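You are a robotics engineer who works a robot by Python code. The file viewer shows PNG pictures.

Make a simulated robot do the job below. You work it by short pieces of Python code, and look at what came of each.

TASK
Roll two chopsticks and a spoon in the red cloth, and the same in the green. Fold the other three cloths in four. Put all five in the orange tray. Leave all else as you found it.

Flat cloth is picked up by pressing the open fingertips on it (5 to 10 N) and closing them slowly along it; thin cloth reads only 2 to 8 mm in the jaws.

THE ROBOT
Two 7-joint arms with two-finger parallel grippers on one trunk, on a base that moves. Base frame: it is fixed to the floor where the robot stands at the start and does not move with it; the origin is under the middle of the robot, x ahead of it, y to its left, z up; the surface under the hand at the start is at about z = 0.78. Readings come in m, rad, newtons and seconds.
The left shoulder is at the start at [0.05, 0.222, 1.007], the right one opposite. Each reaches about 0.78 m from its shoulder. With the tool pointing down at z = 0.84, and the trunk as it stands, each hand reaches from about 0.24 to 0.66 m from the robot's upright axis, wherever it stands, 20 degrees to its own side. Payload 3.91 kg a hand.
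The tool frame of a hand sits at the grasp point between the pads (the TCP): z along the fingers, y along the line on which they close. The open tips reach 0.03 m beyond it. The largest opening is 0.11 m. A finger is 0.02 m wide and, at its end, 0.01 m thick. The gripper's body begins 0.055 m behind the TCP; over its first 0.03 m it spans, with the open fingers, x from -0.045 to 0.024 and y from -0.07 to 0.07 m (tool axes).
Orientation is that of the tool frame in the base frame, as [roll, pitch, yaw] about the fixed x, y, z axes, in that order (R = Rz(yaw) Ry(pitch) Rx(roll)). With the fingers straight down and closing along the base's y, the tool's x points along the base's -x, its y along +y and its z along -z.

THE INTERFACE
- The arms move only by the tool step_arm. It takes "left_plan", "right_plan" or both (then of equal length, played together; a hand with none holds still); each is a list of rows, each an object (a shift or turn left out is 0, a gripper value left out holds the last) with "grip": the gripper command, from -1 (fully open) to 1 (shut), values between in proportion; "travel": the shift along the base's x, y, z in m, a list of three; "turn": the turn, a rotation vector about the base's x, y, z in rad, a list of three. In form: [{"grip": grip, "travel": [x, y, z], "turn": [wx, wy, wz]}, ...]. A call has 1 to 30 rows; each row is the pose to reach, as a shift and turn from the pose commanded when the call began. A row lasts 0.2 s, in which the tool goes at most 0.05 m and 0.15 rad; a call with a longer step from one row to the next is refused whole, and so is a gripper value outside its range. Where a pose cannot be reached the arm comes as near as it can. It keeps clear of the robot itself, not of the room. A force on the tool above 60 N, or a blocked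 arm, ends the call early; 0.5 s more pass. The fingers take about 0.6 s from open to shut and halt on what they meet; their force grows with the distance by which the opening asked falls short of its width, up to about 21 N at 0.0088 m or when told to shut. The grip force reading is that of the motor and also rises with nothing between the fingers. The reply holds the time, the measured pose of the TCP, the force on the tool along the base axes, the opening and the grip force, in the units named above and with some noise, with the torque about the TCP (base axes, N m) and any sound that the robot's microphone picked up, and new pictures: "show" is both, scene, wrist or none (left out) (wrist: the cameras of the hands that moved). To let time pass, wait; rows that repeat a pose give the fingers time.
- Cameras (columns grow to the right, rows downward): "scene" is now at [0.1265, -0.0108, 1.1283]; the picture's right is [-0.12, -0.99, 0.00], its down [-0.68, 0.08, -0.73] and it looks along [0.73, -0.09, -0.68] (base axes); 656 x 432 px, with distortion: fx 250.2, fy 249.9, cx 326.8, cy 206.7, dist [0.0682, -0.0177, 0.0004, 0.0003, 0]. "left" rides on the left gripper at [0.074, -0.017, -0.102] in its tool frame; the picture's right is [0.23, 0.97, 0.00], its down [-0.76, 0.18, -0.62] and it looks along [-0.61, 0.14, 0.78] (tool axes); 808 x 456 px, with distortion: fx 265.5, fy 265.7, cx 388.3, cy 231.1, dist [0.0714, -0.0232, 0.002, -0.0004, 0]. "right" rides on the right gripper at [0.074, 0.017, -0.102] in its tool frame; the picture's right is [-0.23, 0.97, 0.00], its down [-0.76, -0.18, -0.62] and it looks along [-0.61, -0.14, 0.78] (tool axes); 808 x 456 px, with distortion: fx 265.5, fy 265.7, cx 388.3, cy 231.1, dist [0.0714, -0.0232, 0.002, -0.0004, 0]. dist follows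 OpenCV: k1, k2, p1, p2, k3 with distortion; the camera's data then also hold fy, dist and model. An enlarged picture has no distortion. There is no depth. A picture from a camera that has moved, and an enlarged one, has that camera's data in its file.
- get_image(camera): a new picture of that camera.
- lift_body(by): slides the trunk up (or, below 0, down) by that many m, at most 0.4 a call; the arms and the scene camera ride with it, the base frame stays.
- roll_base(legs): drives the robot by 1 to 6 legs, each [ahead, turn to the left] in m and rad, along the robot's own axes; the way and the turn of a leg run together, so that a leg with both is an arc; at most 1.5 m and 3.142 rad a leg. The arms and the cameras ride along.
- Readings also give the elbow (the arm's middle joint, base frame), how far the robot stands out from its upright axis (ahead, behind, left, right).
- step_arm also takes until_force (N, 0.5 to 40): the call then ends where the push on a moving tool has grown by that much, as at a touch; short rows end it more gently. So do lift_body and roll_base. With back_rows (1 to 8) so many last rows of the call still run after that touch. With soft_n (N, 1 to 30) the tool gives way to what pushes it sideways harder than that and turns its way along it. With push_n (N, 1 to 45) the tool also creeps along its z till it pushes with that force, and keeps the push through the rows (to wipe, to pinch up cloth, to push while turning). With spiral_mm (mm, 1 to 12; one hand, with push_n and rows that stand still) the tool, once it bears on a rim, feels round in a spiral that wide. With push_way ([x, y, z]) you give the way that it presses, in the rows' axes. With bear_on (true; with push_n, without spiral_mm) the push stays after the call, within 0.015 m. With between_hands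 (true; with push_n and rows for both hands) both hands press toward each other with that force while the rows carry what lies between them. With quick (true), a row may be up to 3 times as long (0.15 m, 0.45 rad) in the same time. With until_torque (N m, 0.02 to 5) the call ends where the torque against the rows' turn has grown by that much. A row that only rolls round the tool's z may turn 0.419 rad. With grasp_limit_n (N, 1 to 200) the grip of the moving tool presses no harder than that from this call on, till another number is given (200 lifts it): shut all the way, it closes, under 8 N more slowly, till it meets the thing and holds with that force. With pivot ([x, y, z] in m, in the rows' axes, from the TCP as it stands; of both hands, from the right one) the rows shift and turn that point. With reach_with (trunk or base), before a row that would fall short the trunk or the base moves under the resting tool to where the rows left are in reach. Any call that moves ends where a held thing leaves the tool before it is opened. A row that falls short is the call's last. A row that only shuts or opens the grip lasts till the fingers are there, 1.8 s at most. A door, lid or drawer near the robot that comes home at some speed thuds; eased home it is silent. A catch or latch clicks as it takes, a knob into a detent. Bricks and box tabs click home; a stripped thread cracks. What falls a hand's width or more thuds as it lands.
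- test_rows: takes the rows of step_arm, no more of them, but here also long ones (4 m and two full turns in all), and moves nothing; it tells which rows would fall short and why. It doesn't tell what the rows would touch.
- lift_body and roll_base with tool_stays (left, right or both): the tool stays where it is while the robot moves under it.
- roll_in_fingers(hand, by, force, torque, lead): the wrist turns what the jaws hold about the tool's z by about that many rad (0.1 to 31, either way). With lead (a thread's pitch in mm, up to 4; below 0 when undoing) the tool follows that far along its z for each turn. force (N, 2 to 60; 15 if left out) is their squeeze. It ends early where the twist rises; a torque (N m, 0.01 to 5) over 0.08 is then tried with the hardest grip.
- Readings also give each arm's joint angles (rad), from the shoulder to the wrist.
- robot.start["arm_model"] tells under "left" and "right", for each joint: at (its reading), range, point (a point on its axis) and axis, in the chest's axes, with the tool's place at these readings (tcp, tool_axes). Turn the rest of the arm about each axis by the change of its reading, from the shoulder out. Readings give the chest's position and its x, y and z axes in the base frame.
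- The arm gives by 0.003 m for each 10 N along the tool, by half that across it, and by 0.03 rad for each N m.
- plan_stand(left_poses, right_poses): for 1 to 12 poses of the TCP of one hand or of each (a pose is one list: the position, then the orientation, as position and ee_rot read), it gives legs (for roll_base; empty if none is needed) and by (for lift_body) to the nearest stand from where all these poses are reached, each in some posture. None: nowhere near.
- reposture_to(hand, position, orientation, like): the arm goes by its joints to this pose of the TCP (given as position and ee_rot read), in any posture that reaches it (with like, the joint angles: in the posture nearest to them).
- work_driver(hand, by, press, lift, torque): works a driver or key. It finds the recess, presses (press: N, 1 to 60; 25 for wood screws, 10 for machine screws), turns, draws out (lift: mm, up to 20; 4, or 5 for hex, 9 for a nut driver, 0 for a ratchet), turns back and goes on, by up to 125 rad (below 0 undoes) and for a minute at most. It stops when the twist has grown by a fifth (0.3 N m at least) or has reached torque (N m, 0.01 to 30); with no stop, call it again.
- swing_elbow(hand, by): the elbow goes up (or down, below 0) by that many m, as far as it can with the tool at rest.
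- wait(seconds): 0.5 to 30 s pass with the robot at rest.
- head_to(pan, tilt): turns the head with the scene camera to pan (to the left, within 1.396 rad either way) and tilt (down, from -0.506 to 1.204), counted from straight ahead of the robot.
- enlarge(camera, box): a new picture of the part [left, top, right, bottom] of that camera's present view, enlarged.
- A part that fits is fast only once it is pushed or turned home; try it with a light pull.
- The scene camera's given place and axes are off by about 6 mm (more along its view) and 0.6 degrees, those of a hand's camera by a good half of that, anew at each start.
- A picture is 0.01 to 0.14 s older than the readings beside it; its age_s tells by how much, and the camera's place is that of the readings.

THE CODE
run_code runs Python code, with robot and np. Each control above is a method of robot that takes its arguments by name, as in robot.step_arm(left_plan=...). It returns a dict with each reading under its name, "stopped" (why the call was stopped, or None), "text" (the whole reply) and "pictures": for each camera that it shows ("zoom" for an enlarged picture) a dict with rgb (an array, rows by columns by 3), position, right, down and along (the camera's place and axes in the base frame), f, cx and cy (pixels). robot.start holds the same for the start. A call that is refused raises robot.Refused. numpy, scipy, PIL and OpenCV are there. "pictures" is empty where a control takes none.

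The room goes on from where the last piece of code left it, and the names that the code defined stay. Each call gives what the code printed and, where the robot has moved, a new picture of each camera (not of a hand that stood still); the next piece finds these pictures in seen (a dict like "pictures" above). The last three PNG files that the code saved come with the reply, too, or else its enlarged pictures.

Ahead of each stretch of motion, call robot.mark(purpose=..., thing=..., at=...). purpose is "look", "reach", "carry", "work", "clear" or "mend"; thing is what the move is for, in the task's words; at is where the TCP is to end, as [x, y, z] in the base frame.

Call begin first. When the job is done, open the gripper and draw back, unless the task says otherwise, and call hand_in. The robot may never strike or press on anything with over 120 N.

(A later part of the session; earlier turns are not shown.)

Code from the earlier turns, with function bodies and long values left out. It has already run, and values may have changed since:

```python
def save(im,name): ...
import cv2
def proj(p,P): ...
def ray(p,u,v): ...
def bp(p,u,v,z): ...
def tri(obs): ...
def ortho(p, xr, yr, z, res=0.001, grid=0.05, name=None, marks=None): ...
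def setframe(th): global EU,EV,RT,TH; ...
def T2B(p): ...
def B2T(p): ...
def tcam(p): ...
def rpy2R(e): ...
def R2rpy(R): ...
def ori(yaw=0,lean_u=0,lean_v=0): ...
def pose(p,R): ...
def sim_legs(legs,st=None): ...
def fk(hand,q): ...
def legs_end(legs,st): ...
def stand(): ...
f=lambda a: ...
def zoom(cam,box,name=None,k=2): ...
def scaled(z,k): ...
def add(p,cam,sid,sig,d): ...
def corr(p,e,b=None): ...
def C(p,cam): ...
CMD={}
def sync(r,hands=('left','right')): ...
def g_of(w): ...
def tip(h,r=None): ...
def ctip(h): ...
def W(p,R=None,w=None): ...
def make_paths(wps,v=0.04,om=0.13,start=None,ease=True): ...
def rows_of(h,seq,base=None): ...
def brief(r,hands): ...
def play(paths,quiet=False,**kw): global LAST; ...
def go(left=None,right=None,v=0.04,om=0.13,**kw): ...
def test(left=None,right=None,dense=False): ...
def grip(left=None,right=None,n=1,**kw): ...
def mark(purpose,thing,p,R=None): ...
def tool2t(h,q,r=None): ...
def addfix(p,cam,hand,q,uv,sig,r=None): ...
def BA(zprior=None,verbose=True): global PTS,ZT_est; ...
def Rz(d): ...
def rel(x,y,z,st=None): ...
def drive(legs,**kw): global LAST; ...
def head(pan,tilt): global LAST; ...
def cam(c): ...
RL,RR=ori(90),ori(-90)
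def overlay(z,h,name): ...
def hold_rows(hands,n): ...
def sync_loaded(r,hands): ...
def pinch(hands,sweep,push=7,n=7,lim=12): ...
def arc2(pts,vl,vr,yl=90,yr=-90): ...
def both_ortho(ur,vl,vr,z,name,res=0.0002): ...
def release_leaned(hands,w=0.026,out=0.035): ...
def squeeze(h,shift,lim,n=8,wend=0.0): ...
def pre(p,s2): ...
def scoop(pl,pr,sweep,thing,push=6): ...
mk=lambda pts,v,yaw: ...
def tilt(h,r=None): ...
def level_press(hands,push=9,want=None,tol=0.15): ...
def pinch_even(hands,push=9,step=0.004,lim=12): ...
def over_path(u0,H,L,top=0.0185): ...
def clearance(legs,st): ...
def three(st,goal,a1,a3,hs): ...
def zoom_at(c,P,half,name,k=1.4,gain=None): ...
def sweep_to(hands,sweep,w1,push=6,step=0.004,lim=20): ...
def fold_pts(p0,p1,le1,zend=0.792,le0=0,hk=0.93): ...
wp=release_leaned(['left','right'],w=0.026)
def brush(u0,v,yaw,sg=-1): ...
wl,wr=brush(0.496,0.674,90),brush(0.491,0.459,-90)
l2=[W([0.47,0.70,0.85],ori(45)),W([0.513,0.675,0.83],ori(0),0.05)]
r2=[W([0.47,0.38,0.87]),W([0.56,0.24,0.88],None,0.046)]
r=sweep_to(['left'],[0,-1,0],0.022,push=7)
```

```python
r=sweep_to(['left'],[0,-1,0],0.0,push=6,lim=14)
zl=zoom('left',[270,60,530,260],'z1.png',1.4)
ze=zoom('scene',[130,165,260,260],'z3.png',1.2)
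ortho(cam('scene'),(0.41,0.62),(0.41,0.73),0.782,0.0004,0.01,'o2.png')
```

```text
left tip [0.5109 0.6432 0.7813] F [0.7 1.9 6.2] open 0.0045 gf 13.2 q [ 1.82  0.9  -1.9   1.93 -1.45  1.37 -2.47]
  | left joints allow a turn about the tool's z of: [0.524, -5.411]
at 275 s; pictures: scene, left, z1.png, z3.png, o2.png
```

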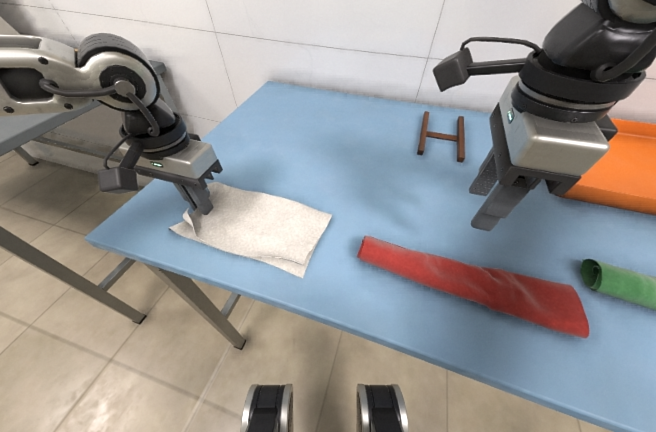

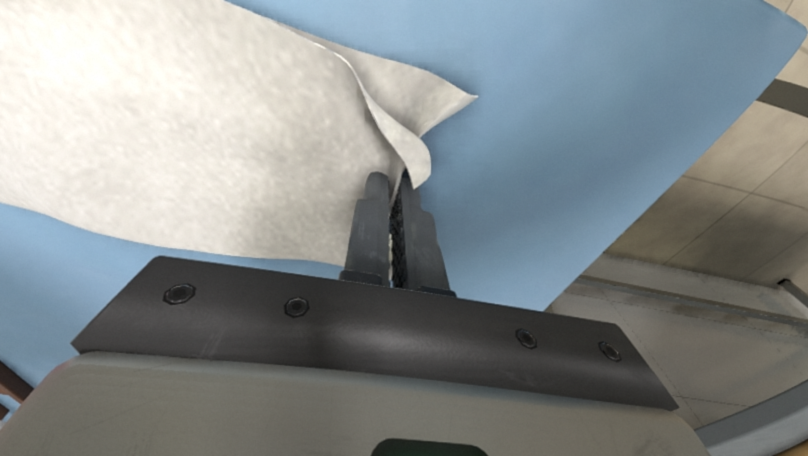

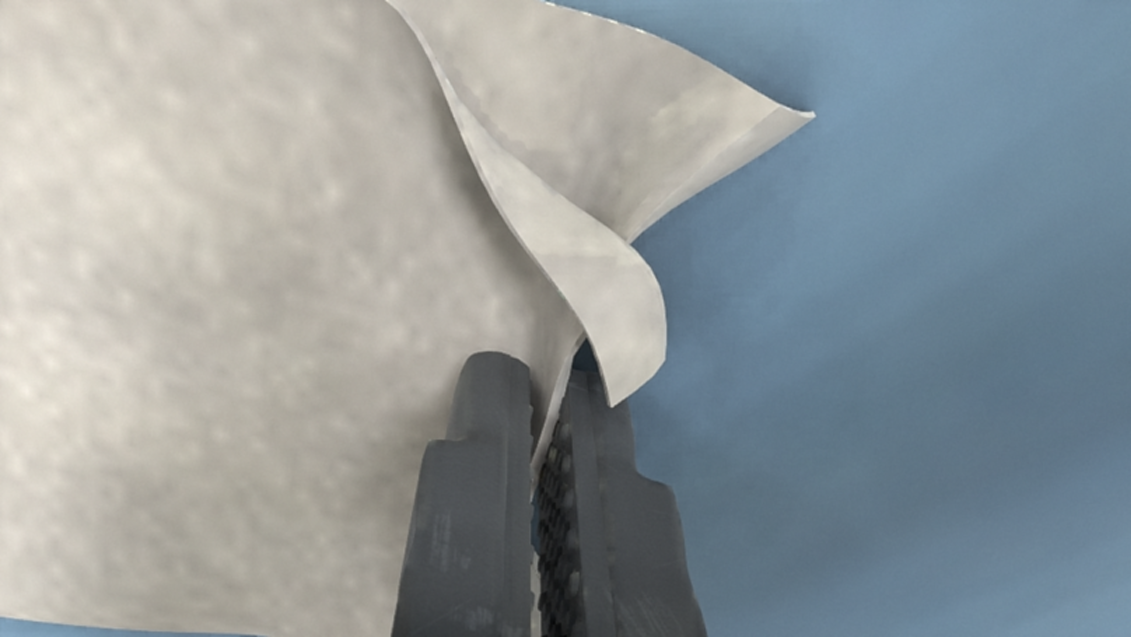

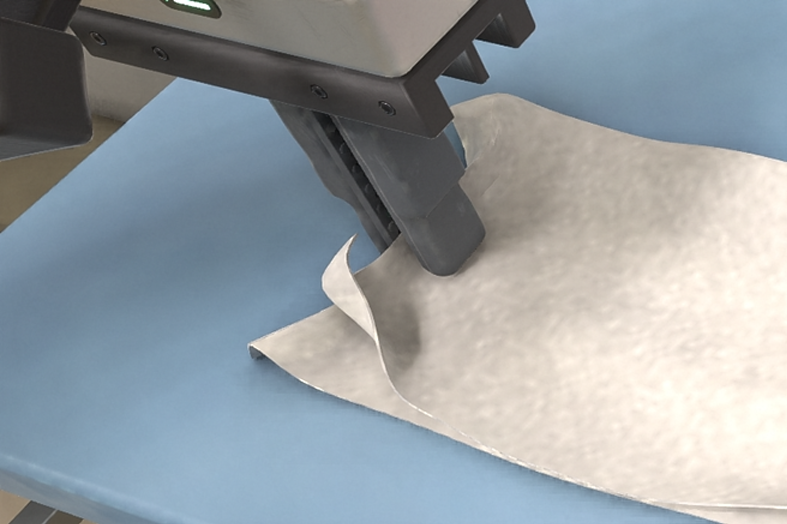

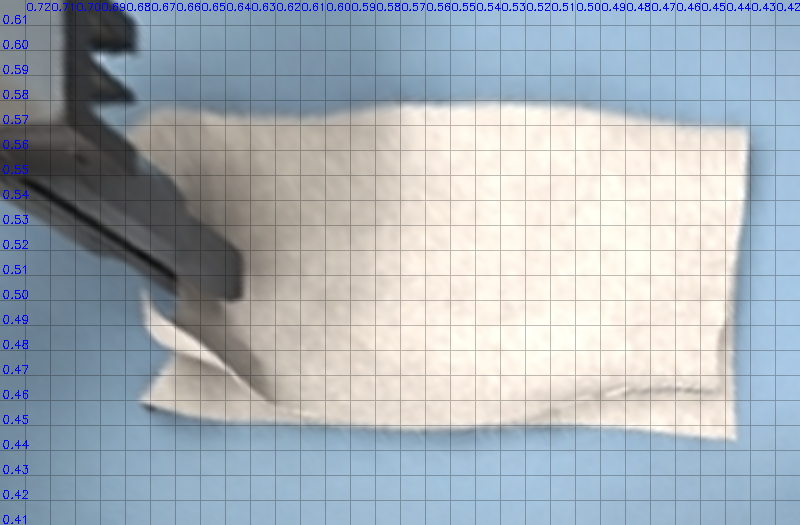

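```python
for le in (42,36,30,24,18):
    fp=fold_pts([0.511,0.643],[0.507,0.478],le,0.796)
    wl=[W(p,ori(0,0,l)) for p,l in fp]
    wr=[W([0.58,0.24-0.17*min(1,(i+1)/4),0.88]) for i in range(len(wl))]
    ok=test(left=wl+[W([0.511,0.45,0.80],ori(0,0,le-15))],right=wr+[wr[-1]])
    if ok: break
print(le)
if ok:
    mark('work','white cloth',wl[-1][0],wl[-1][1])
    r=go(left=wl[:5],right=wr[:5],v=0.02,om=0.11)
    ze=zoom('scene',[170,140,370,290],'z3.png',1.6)
    zl=zoom('left',[230,0,570,260],'z1.png',1.4)
```

```text
every row is in reach
42
left tip [0.507  0.5027 0.836 ] F [0.2 0.9 0.7] open 0.0042 gf 13.2 q [ 2.07 -0.03 -2.02  1.82 -1.31  1.73 -1.81]
right tip [0.5802 0.0701 0.8798] F [3.2 1.9 1.7] open 0.0473 gf 0.1 q [ 1.93  1.55 -1.57  2.22 -1.35  1.86 -0.55]
  | left joints allow a turn about the tool's z of: [1.222, -3.84] / right joints allow a turn about the tool's z of: [3.491, -2.443]
at 277 s; pictures: scene, right, left, z3.png, z1.png
```

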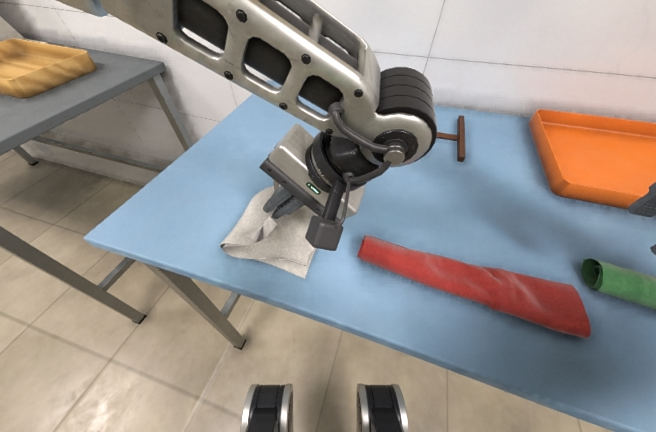

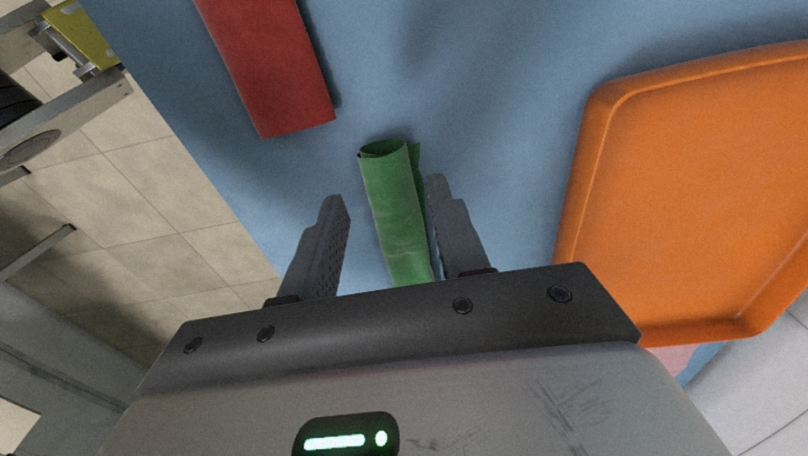

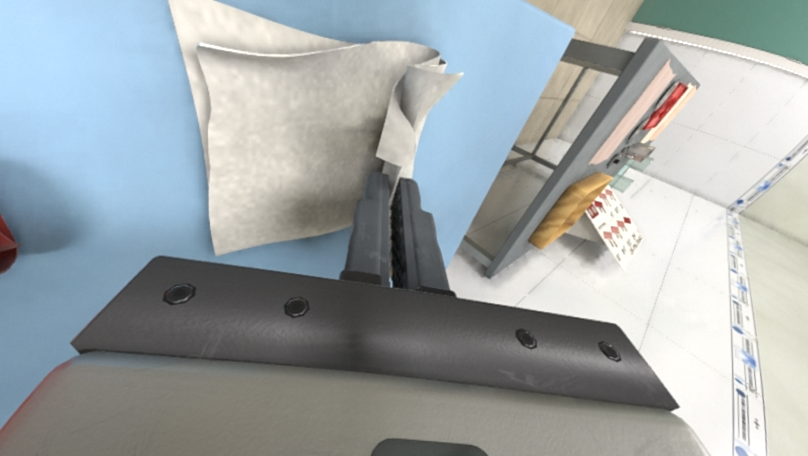

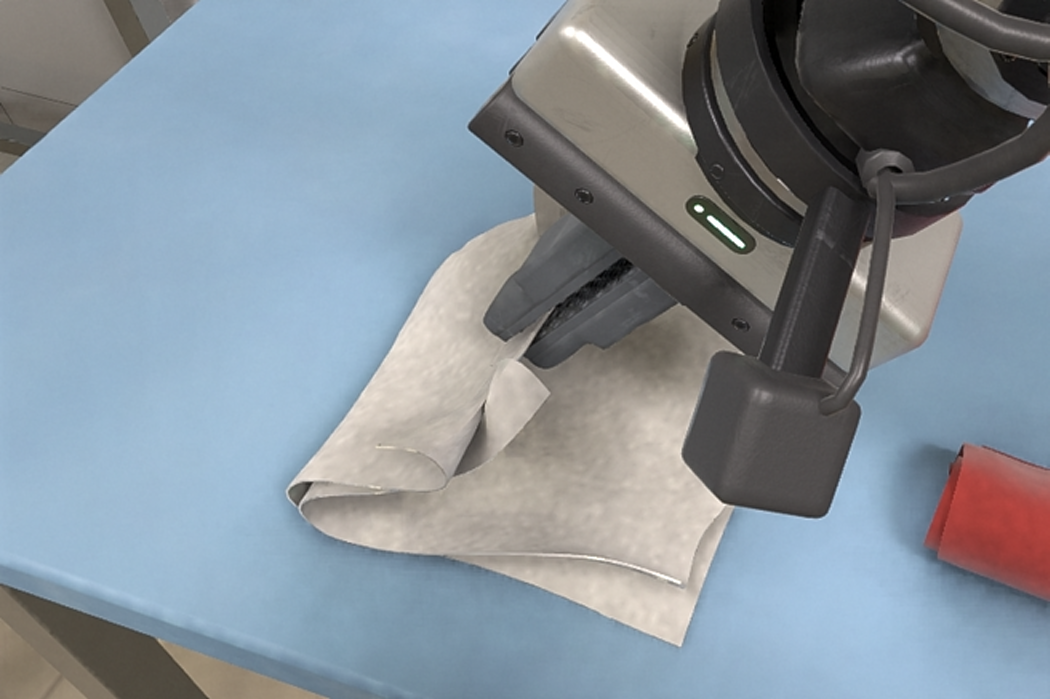

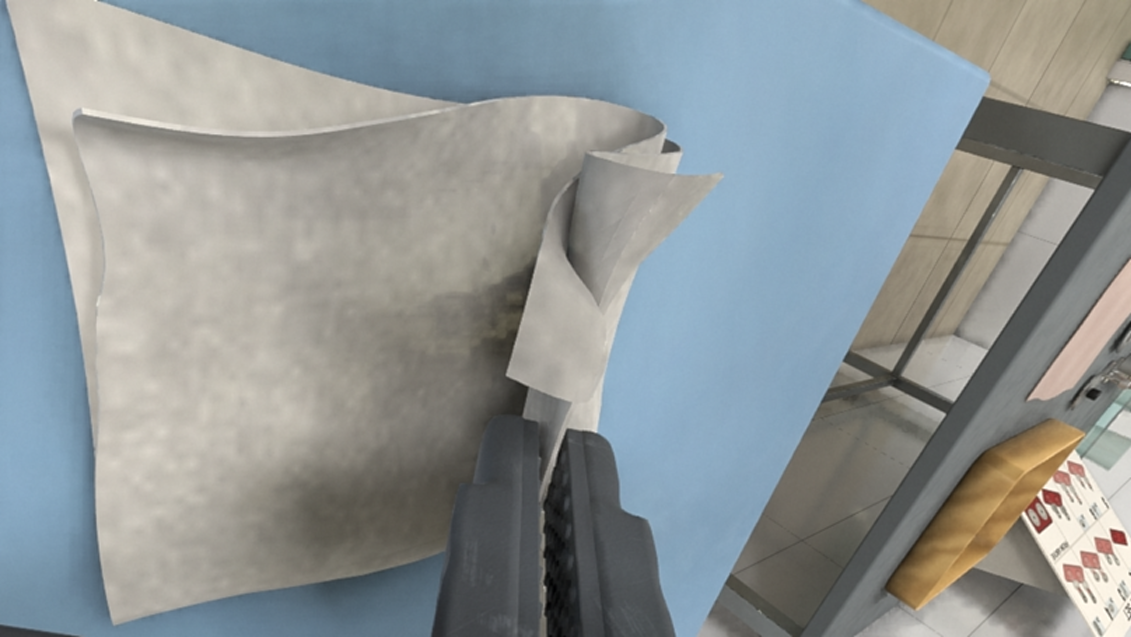

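```python
import inspect
print(tip('left'), tilt('left'), stand())
for w in wl[4:]: print(w if not isinstance(w,dict) else {k:(np.round(v,3).tolist() if k!='R' else '') for k,v in w.items()})
```

```text
[0.50702746 0.50268518 0.83604378] [-0.28 40.37] [0.18161056 0.3150404  0.321     ]
(array([0.507607  , 0.50303874, 0.83726871]), array([[-0.95533649,  0.22471533,  0.19192502],
       [ 0.29552021,  0.72644357,  0.62044142],
       [ 0.        ,  0.64944805, -0.76040597]]), None)
(array([0.50714881, 0.48413823, 0.80924921]), array([[-0.95533649,  0.21961431,  0.19774162],
       [ 0.29552021,  0.70995337,  0.63924488],
       [ 0.        ,  0.66913061, -0.74314483]]), None)
(array([0.507, 0.478, 0.796]), array([[-0.95533649,  0.21961431,  0.19774162],
       [ 0.29552021,  0.70995337,  0.63924488],
       [ 0.        ,  0.66913061, -0.74314483]]), None)
at 277 s; pictures: none, as the robot has not moved
```

```python
a=cam('left'); save(a['rgb'],'a.png')
s=cam('scene'); save(cv2.resize(s['rgb'],None,fx=1.6,fy=1.6,interpolation=cv2.INTER_CUBIC),'s.png')
z=zoom_at('scene',[0.51,0.50,0.80],60,'z.png',gain=2.0)
print(len(wl),len(wr)); 
for w in wr: print(w[0].round(3),w[2])
```

```text
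7 7
[0.58  0.197 0.88 ] None
[0.58  0.155 0.88 ] None
[0.58  0.112 0.88 ] None
[0.58 0.07 0.88] None
[0.58 0.07 0.88] None
[0.58 0.07 0.88] None
[0.58 0.07 0.88] None
at 277 s; pictures: a.png, s.png, z.png
```

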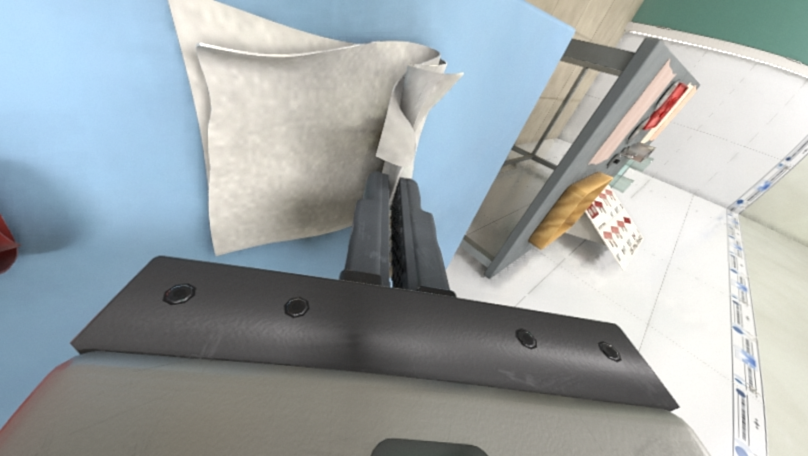

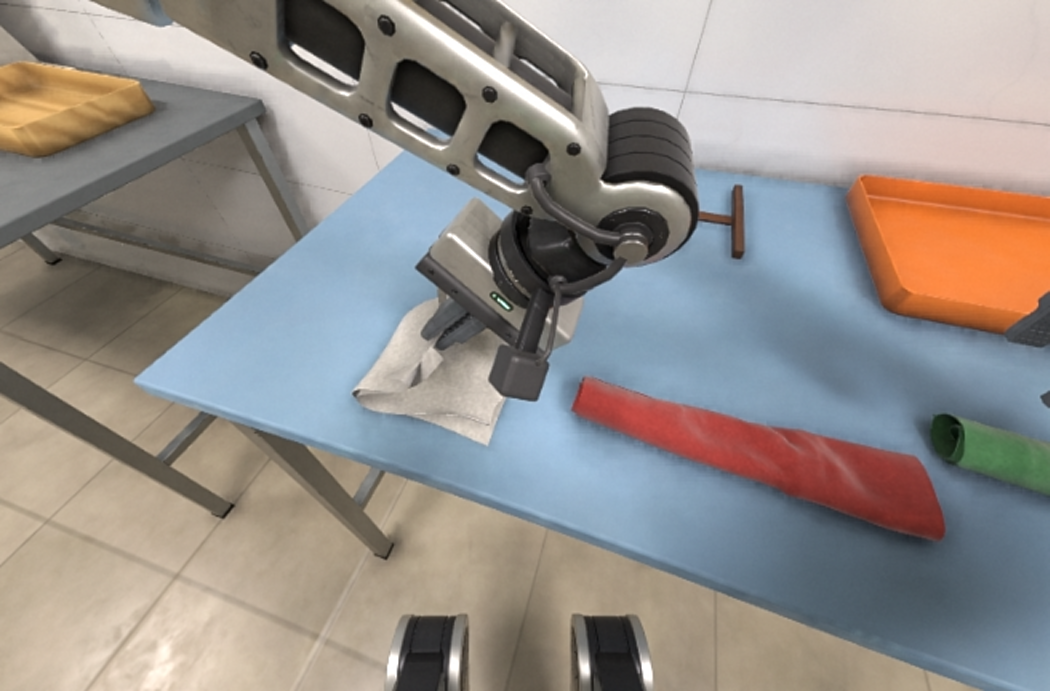

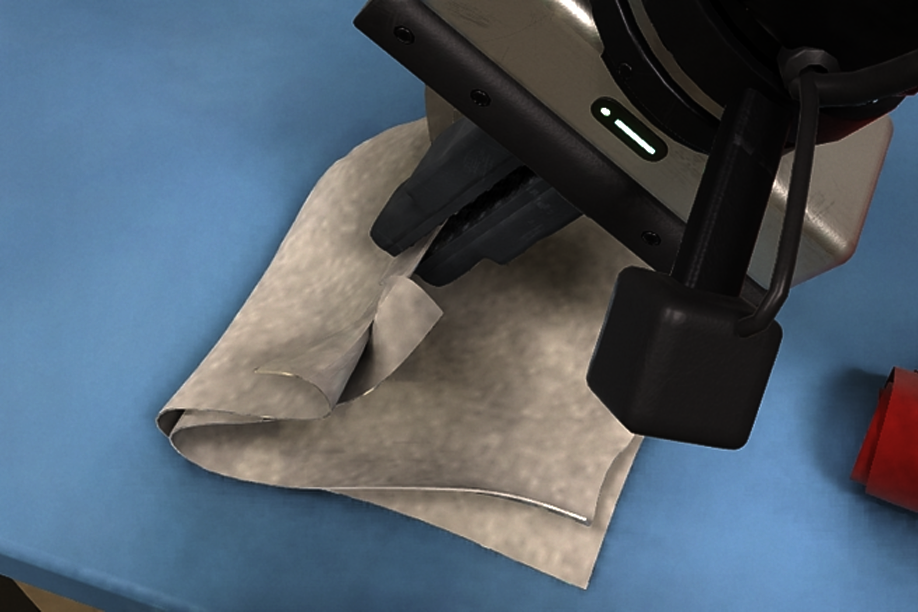

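```python
za=zoom('left',[320,20,500,200],None,1.2); im=255*(za['rgb']/255.)**1.5; save(im,'za.png'); print(za['rgb'].shape, z['rgb'].shape)
print(za.keys())
print(C)
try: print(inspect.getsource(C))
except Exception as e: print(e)
```

```text
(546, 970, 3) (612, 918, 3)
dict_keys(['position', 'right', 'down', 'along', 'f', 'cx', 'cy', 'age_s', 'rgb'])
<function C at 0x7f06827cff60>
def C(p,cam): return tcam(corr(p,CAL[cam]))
at 277 s; pictures: za.png
```

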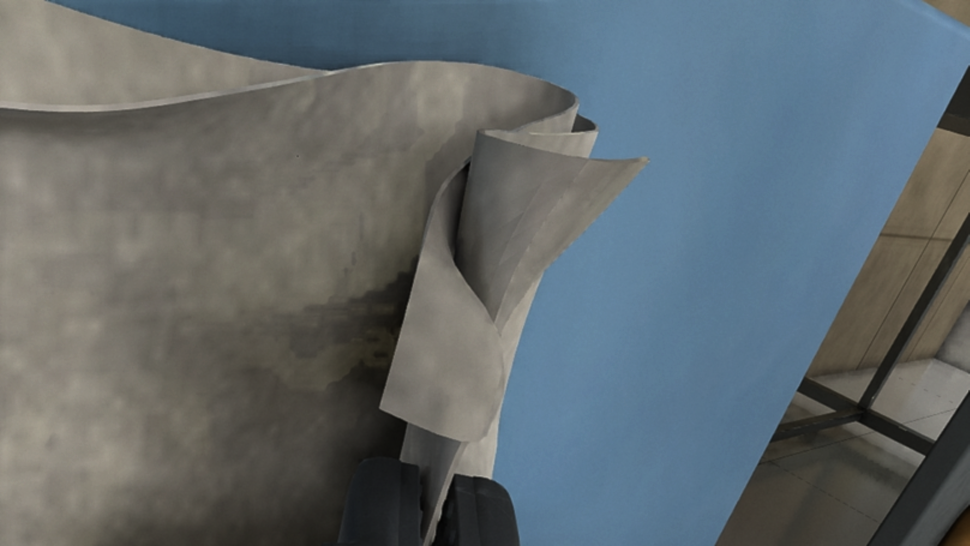

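```python
zs=C(z,'scene'); zl=C(za,'left')
for nm,(a_,b_) in {'T':((442,313),(380,408)),'B':((252,372),(649,159)),'Tbend':((407,279),(468,442)),'Bfold':((330,412),(480,131)),'Tspine':((172,440),(578,105)),'Bspine':((158,418),(597,127))}.items():
    print(nm,[np.round(x,4) for x in tri([(zs,*a_),(zl,*b_)])])
for nm,px in {'Bnear':(586,589),'Tnear':(591,523)}.items(): print(nm,bp(zs,*px,0.782).round(3),bp(zs,*px,0.79).round(3))
print(bp(a,215,254,0.782).round(3))
```

```text
T [array([0.4837, 0.4859, 0.8367]), array([0.0005, 0.0005])]
B [array([0.4472, 0.5213, 0.842 ]), array([0.0003, 0.0003])]
Tbend [array([0.4849, 0.4951, 0.8466]), array([0.0007, 0.0007])]
Bfold [array([0.4501, 0.504 , 0.8261]), array([0.0005, 0.0005])]
Tspine [array([0.4462, 0.562 , 0.7922]), array([0.0016, 0.0016])]
Bspine [array([0.4496, 0.568 , 0.7946]), array([0.0008, 0.0008])]
Bnear [0.444 0.432 0.782] [0.441 0.43  0.79 ]
Tnear [0.463 0.438 0.782] [0.46  0.436 0.79 ]
[0.568 0.427 0.782]
at 277 s; pictures: none, as the robot has not moved
```

```python
mark('work','white cloth',[0.508,0.474,0.795],ori(0,0,42))
r=go(left=[W([0.505,0.481,0.812],ori(0,0,42)),W([0.505,0.471,0.798],ori(0,0,42)),W([0.509,0.473,0.794],ori(0,0,42))],v=0.02)
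za=zoom('left',[200,0,500,260],None,1.2); im=255*(za['rgb']/255.)**1.5; save(im,'za.png')
z=zoom_at('scene',[0.50,0.49,0.79],55,'z.png',gain=1.6)
```

```text
left tip [0.509  0.4722 0.7931] F [-0.1  0.4 -0.6] open 0.0042 gf 13.0 q [ 1.97 -0.18 -2.07  1.72 -1.34  1.71 -1.75]
  | left joints allow a turn about the tool's z of: [1.222, -2.793]
at 279 s; pictures: scene, left, za.png, z.png
```

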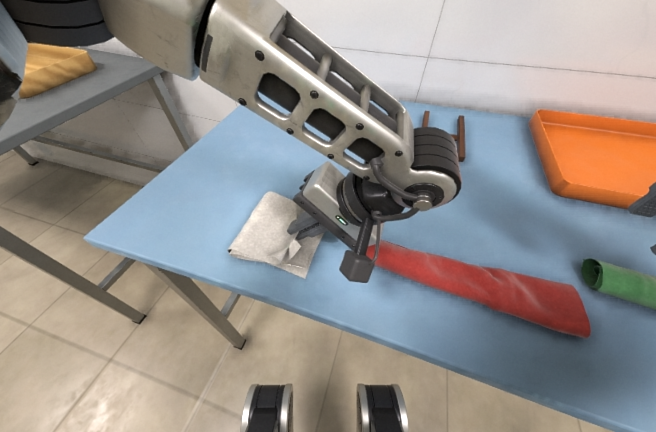

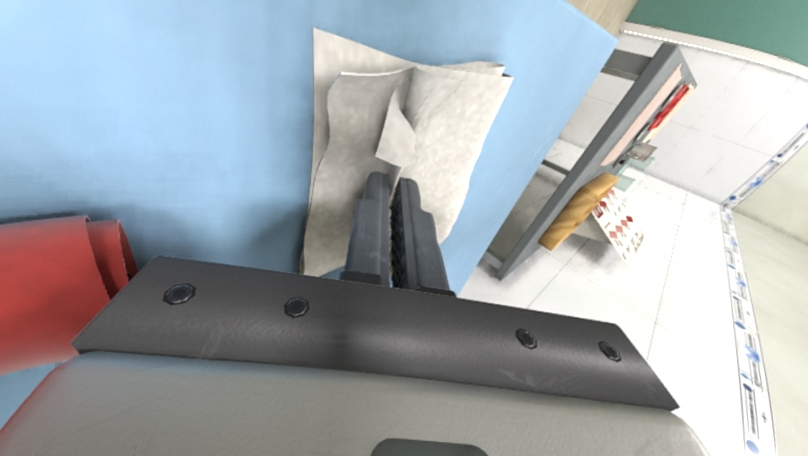

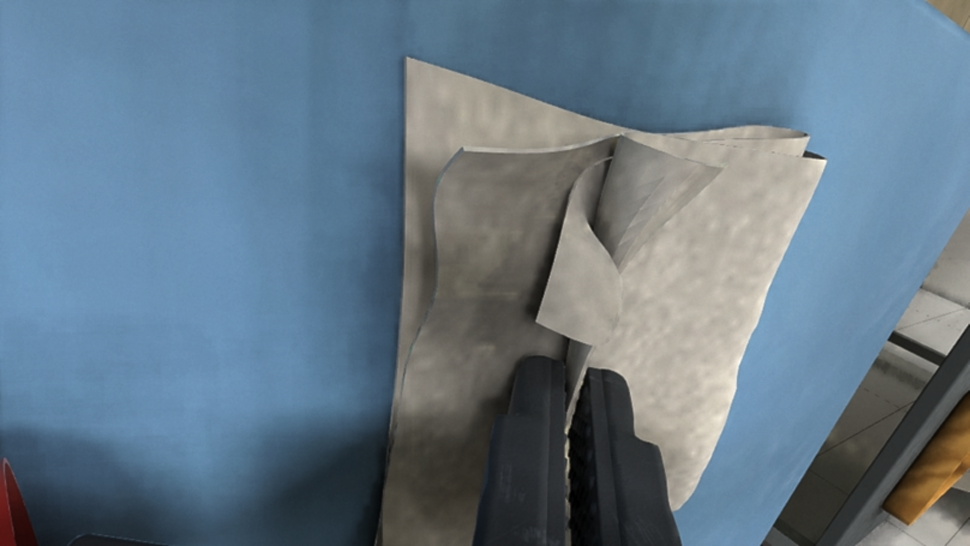

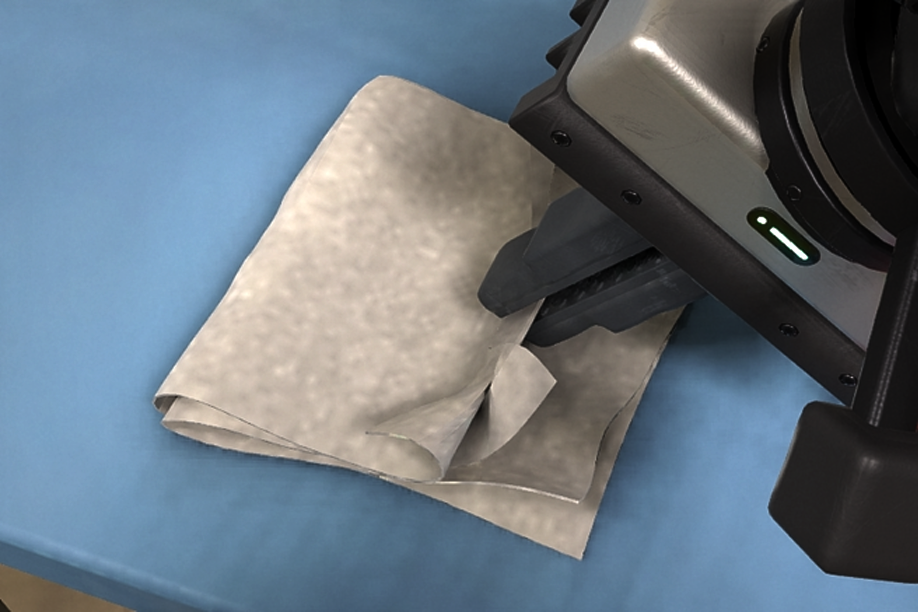

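```python
R=RT.T@CMD['left'][1]; y=R[:,1]*np.sign(R[2,1]); p=ctip('left'); w=0.024
p1=p+y*(w-0.004)/2*0.9
print(p,p1)
wp=[W(p1,None,w),W(p1+[-0.012,-0.013,0.0]),W(p1+[-0.040,-0.026,0.0]),W(p1+[-0.058,-0.046,0.004]),W(p1+[-0.055,-0.05,0.04],ori(0,0,30))]
mark('clear','white cloth',wp[-1][0],wp[-1][1])
r=go(left=wp,v=[0.01,0.015,0.015,0.02,0.03])
z=zoom_at('scene',[0.50,0.49,0.79],55,'z.png',gain=1.6)
za=zoom_at('left',[0.49,0.48,0.79],110,'za.png',gain=1.5)
```

```text
[0.509 0.473 0.794] [0.509      0.4796883  0.80002218]
left tip [0.4533 0.4294 0.8392] F [-0.5 -1.1 -0.2] open 0.0244 gf 0.0 q [ 2.06 -0.08 -1.83  1.93 -1.2   1.68 -1.61]
  | left joints allow a turn about the tool's z of: [1.396, -2.967]
at 281 s; pictures: scene, left, z.png, za.png
```

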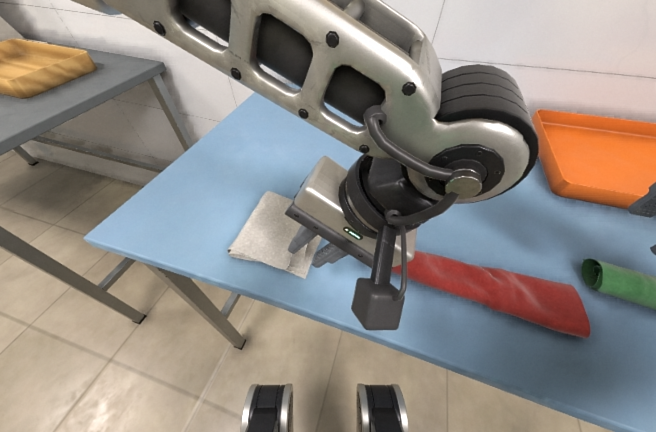

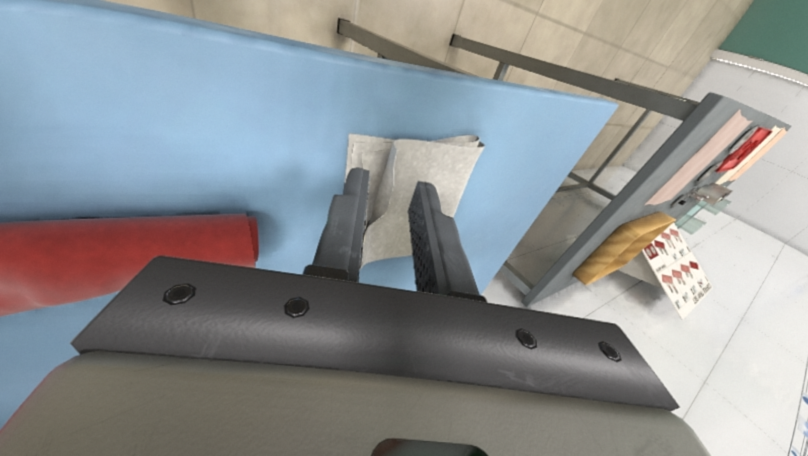

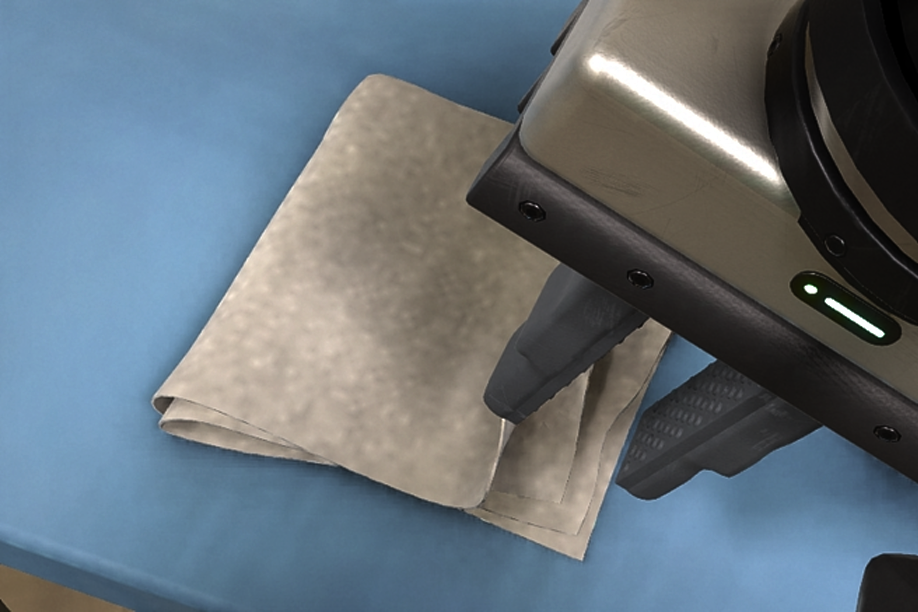

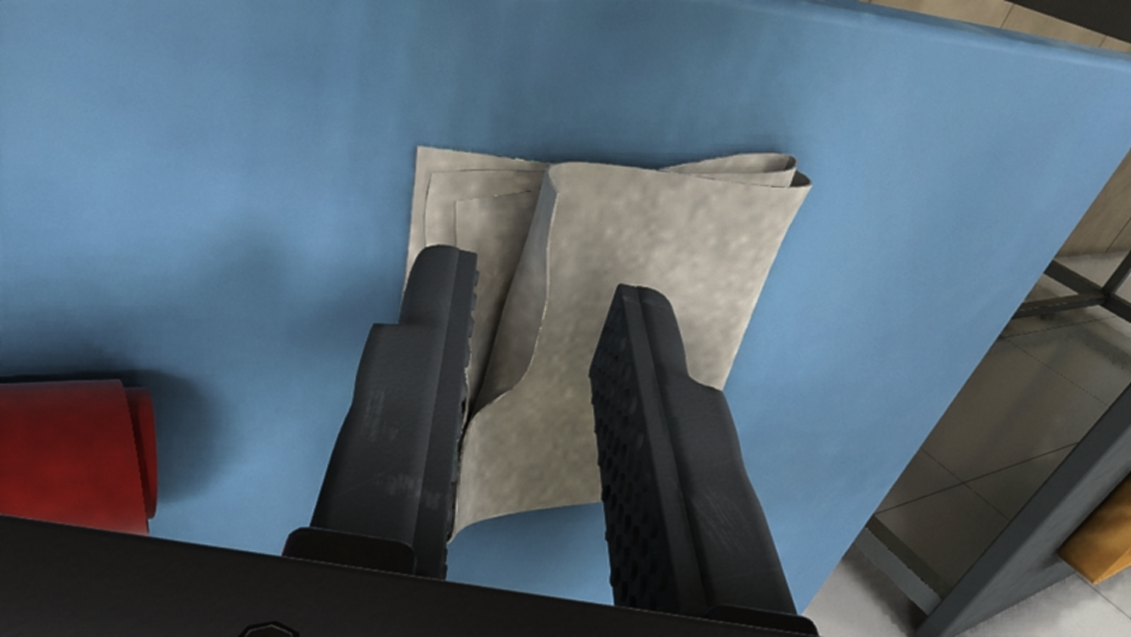

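```python
wp=[W([0.482,0.478,0.83],ori(0,0,18),0.006),W([0.490,0.492,0.80],ori(0,0,12),0.0),W([0.490,0.480,0.7885],ori(0,0,10)),W([0.487,0.455,0.7865],ori(0,0,8)),W([0.485,0.428,0.7865],ori(0,0,5)),W([0.49,0.415,0.84],ori(0,0,0))]
mark('work','white cloth',wp[4][0],wp[4][1])
r=go(left=wp,v=[0.035,0.03,0.015,0.015,0.015,0.03])
z=zoom_at('scene',[0.50,0.49,0.79],55,'z.png',gain=1.6)
im=ortho(cam('left'),(0.40,0.62),(0.38,0.62),0.786,0.0003,0.02,'o.png')
```

```text
left tip [0.4898 0.4141 0.8393] F [-0.1  0.8 -1.5] open 0.0 gf 1.6 q [ 1.92  0.27 -1.72  1.97 -1.27  1.4  -1.82]
  | left joints allow a turn about the tool's z of: [1.222, -5.585]
at 284 s; pictures: scene, left, z.png, o.png
```

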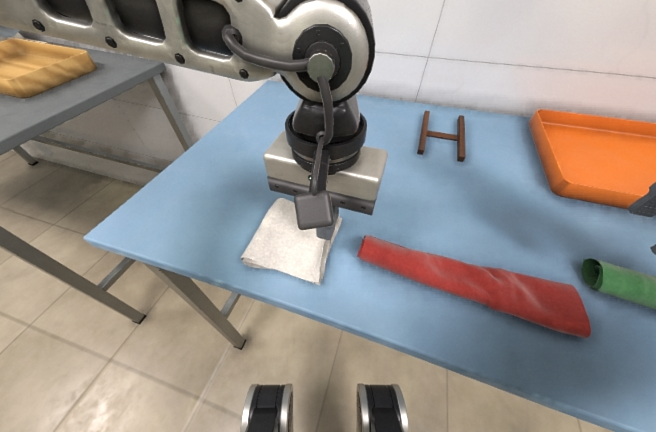

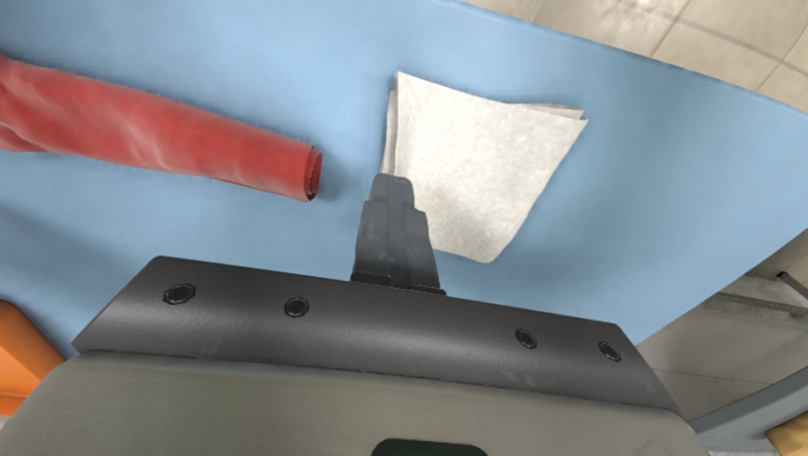

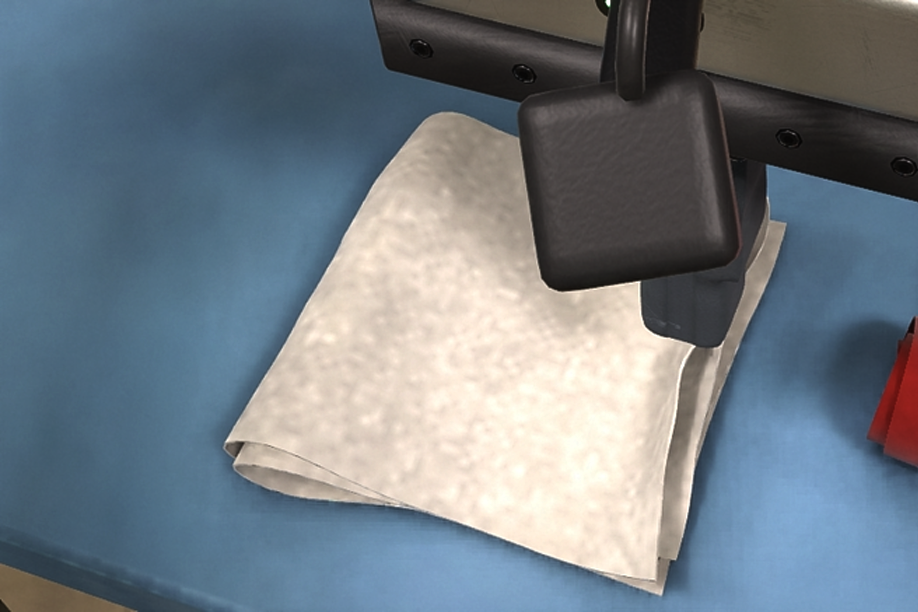

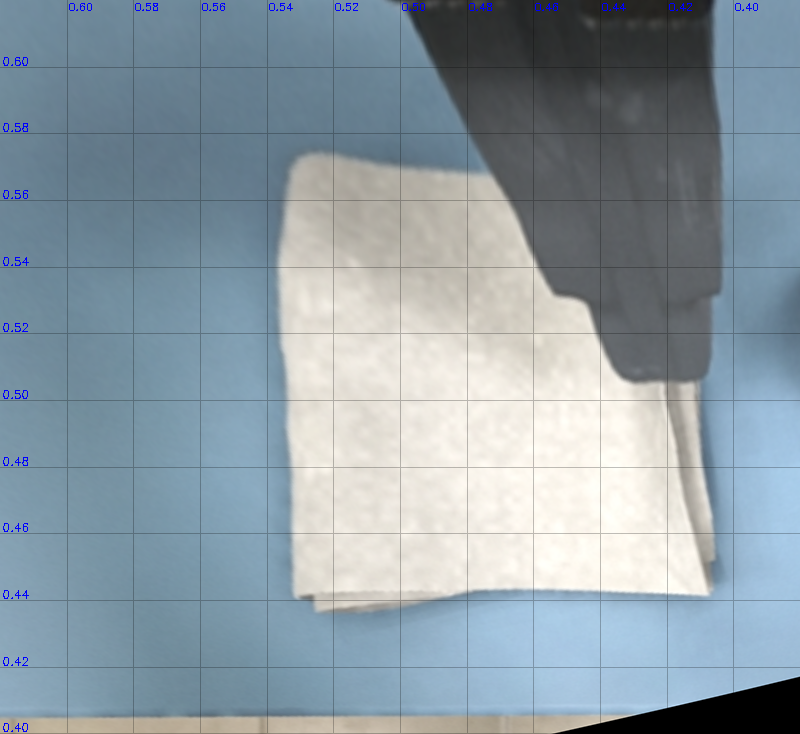

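```python
s0=robot.start['pictures']['scene']; save(cv2.resize(s0['rgb'],None,fx=1.8,fy=1.8,interpolation=cv2.INTER_CUBIC),'s0.png')
im=ortho(C(s0,'scene'),(0.38,1.06),(-0.70,0.15),0.781,0.0008,0.05,'o.png')
st=stand(); best=[]
for goal in ([0.2,-0.24,-0.1],[0.2,-0.22,-0.2],[0.2,-0.18,-0.3],[0.2,-0.15,-0.4]):
    goal=np.array(goal); b=[]
    for a1 in (-0.4,-0.3,-0.2,-0.1,0):
        for a3 in (0,0.1,0.2,0.3,0.4):
            for hs in (-1.5,-1.0):
                try: L=three(st,goal,a1,a3,hs)
                except Exception: continue
                if np.abs(legs_end(L,st)-goal).max()>0.003: continue
                c=clearance(L,st); cost=sum(abs(a)+0.25*abs(t) for a,t in L)
                if c[0]>0.035 and c[1]>0.035: b.append((round(cost,3),np.round(L,3).tolist(),c))
    b.sort(); print(goal,b[:2])
print(robot.start['text'][:1500])
```

```text
[ 0.2  -0.24 -0.1 ] []
[ 0.2  -0.22 -0.2 ] [(np.float64(1.786), [[-0.1, -2.228], [0.302, 0.0], [0.4, 1.707]], (np.float64(0.062), np.float64(0.036))), (np.float64(1.786), [[-0.1, -2.228], [0.302, 0.0], [0.4, 1.707]], (np.float64(0.062), np.float64(0.036)))]
[ 0.2  -0.18 -0.3 ] [(np.float64(1.35), [[0.0, -1.972], [0.42, 0.0], [0.1, 1.351]], (np.float64(0.039), np.float64(0.06))), (np.float64(1.35), [[0.0, -1.972], [0.42, 0.0], [0.1, 1.351]], (np.float64(0.039), np.float64(0.06)))]
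[ 0.2  -0.15 -0.4 ] [(np.float64(1.291), [[0.0, -1.97], [0.386, 0.0], [0.1, 1.249]], (np.float64(0.039), np.float64(0.083))), (np.float64(1.291), [[0.0, -1.97], [0.386, 0.0], [0.1, 1.249]], (np.float64(0.039), np.float64(0.083)))]
clock: 0.0
left_position: [0.4111, 0.2182, 0.9332]
left_ee_rot: [3.142, 0.002, 3.14]
left_wrist_force: [0.0, 0.0, 0.0]
left_torque: [0.0, 0.0, 0.0]
left_opening: 0.11
left_gripper_force: 0.1
left_joint angles: [1.934, 0.904, -1.635, 1.873, -1.29, 1.714, -2.161]
left_elbow: [0.237, 0.444, 1.076]
right_position: [0.4735, -0.187, 1.0269]
right_ee_rot: [-3.142, 0.0, 3.142]
right_wrist_force: [0.0, 0.0, 0.0]
right_torque: [0.0, 0.0, 0.0]
right_opening: 0.11
right_gripper_force: 0.0
right_joint angles: [2.283, 0.569, -1.972, 1.398, -0.998, 1.693, -2.398]
right_elbow: [0.252, -0.367, 1.171]
trunk travel left (down, up): [-0.249, 0.234]
robot x, y, heading: [0.0004, -0.0033, 0.004]
stands out: [0.52, 0.29, 0.51, 0.44]
chest position: [-0.0, -0.0, 1.0068]
chest axes: [[1.0, 0.0, 0.0], [0.0, 1.0, 0.0], [0.0, 0.0, 1.0]]
head pan, tilt: [-0.124, 0.749]
at 284 s; pictures: s0.png, o.png
```

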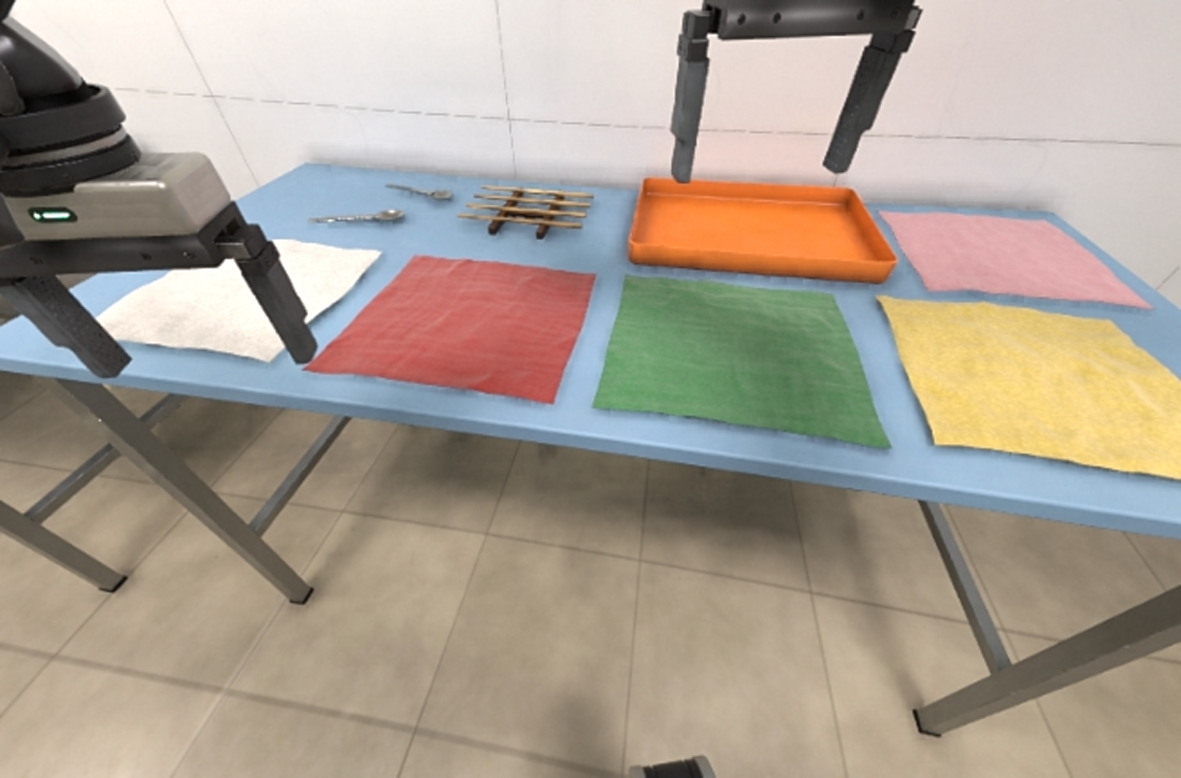

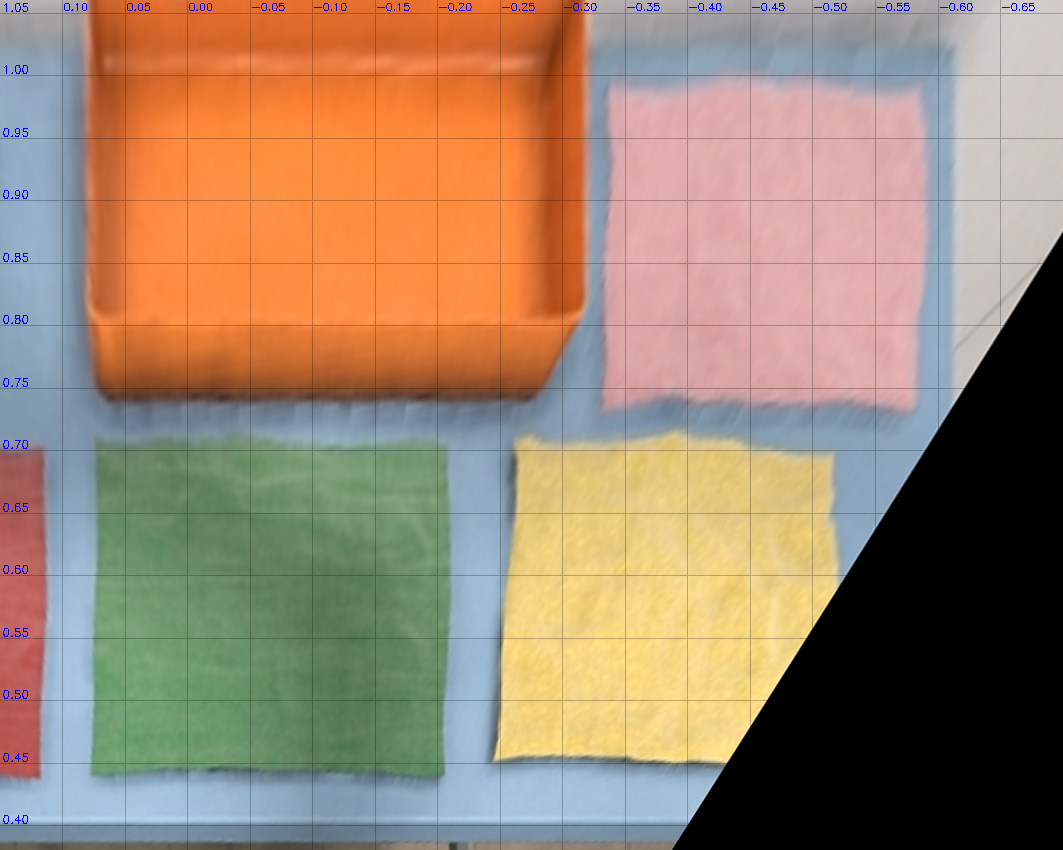

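```python
st=stand(); 
def four(st,goal,a1,a3,a4,hs):
    g=np.array(goal,float); g0=g-np.array([a4*np.cos(g[2]),a4*np.sin(g[2]),0])
    return three(st,g0,a1,a3,hs)+([[a4,0.0]] if a4 else [])
for goal in ([0.22,-0.22,-0.15],[0.23,-0.22,-0.15],[0.24,-0.23,-0.1]):
    goal=np.array(goal); b=[]
    for a1 in (-0.3,-0.2,-0.1,0):
        for a3 in (0,0.1,0.15,0.2,0.3):
            for a4 in (0,0.05,0.08,0.12):
                try: L=four(st,goal,a1,a3,a4,-1.6)
                except Exception: continue
                if np.abs(legs_end(L,st)-goal).max()>0.003: continue
                c=clearance(L,st); cost=sum(abs(a)+0.25*abs(t) for a,t in L)
                if c[0]>0.03 and c[1]>0.04: b.append((round(float(cost),3),np.round(L,3).tolist(),[float(x) for x in c]))
    b.sort(); print(goal); [print('  ',x) for x in b[:3]]
    for nm,sg in (('L',1),('R',-1)): print(nm,rel(0.05,sg*0.222,0,goal).round(3))
```

```text
[ 0.22 -0.22 -0.15]
   (1.416, [[0.0, -1.913], [0.528, 0.0], [0.0, 1.442], [0.05, 0.0]], [0.039, 0.045])
   (1.472, [[0.0, -1.969], [0.525, 0.0], [0.0, 1.498], [0.08, 0.0]], [0.039, 0.064])
   (1.502, [[-0.1, -1.784], [0.578, 0.0], [0.0, 1.313], [0.05, 0.0]], [0.048, 0.045])
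L [ 0.303 -0.008  0.   ]
R [ 0.236 -0.447  0.   ]
[ 0.23 -0.22 -0.15]
   (1.461, [[0.0, -1.95], [0.524, 0.0], [0.0, 1.479], [0.08, 0.0]], [0.038, 0.061])
   (1.498, [[0.0, -2.013], [0.459, 0.0], [0.1, 1.542], [0.05, 0.0]], [0.038, 0.045])
   (1.538, [[0.0, -2.027], [0.522, 0.0], [0.0, 1.556], [0.12, 0.0]], [0.038, 0.065])
L [ 0.313 -0.008  0.   ]
R [ 0.246 -0.447  0.   ]
[ 0.24 -0.23 -0.1 ]
   (1.478, [[0.0, -1.931], [0.537, 0.0], [0.0, 1.51], [0.08, 0.0]], [0.035, 0.043])
   (1.554, [[0.0, -2.006], [0.537, 0.0], [0.0, 1.585], [0.12, 0.0]], [0.035, 0.068])
   (1.564, [[-0.1, -1.804], [0.587, 0.0], [0.0, 1.383], [0.08, 0.0]], [0.035, 0.044])
L [ 0.312 -0.014  0.   ]
R [ 0.268 -0.456  0.   ]
at 284 s; pictures: none, as the robot has not moved
```

```python
Y=np.array([0.13,-0.207,-0.15]); st=stand(); L=three(st,Y,0,0,-1.6); print(np.round(L,3),clearance(L,st))
mark('reach','yellow cloth',rel(0.32,0,0.84,Y))
r=drive([L[0]])
print(r['text'][-600:])
```

```text
[[ 0.    -1.99 ]
 [ 0.525  0.   ]
 [ 0.     1.519]] (np.float64(0.039), np.float64(0.074))
stand [ 0.185  0.316 -1.771] stopped None
ition: [-0.1871, 0.1532, 0.9097]
right_ee_rot: [3.135, 0.007, -0.813]
right_wrist_force: [-0.5, -1.6, 0.2]
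right_torque: [0.16, 0.04, -0.07]
right_opening: 0.0473
right_gripper_force: 0.0
right_joint angles: [1.927, 1.546, -1.564, 2.22, -1.347, 1.855, -0.55]
right_elbow: [-0.224, 0.426, 1.015]
trunk travel left (down, up): [-0.248, 0.235]
robot x, y, heading: [0.2706, 0.2472, -2.071]
stands out: [0.39, 0.29, 0.34, 0.58]
chest position: [0.2689, 0.2461, 1.0056]
chest axes: [[-0.4752, -0.8799, 0.0001], [0.8799, -0.4752, 0.0001], [-0.0001, 0.0001, 1.0]]
head pan, tilt: [0.0, 0.85]
stops so far: 1
at 289 s; pictures: scene, right, left
```

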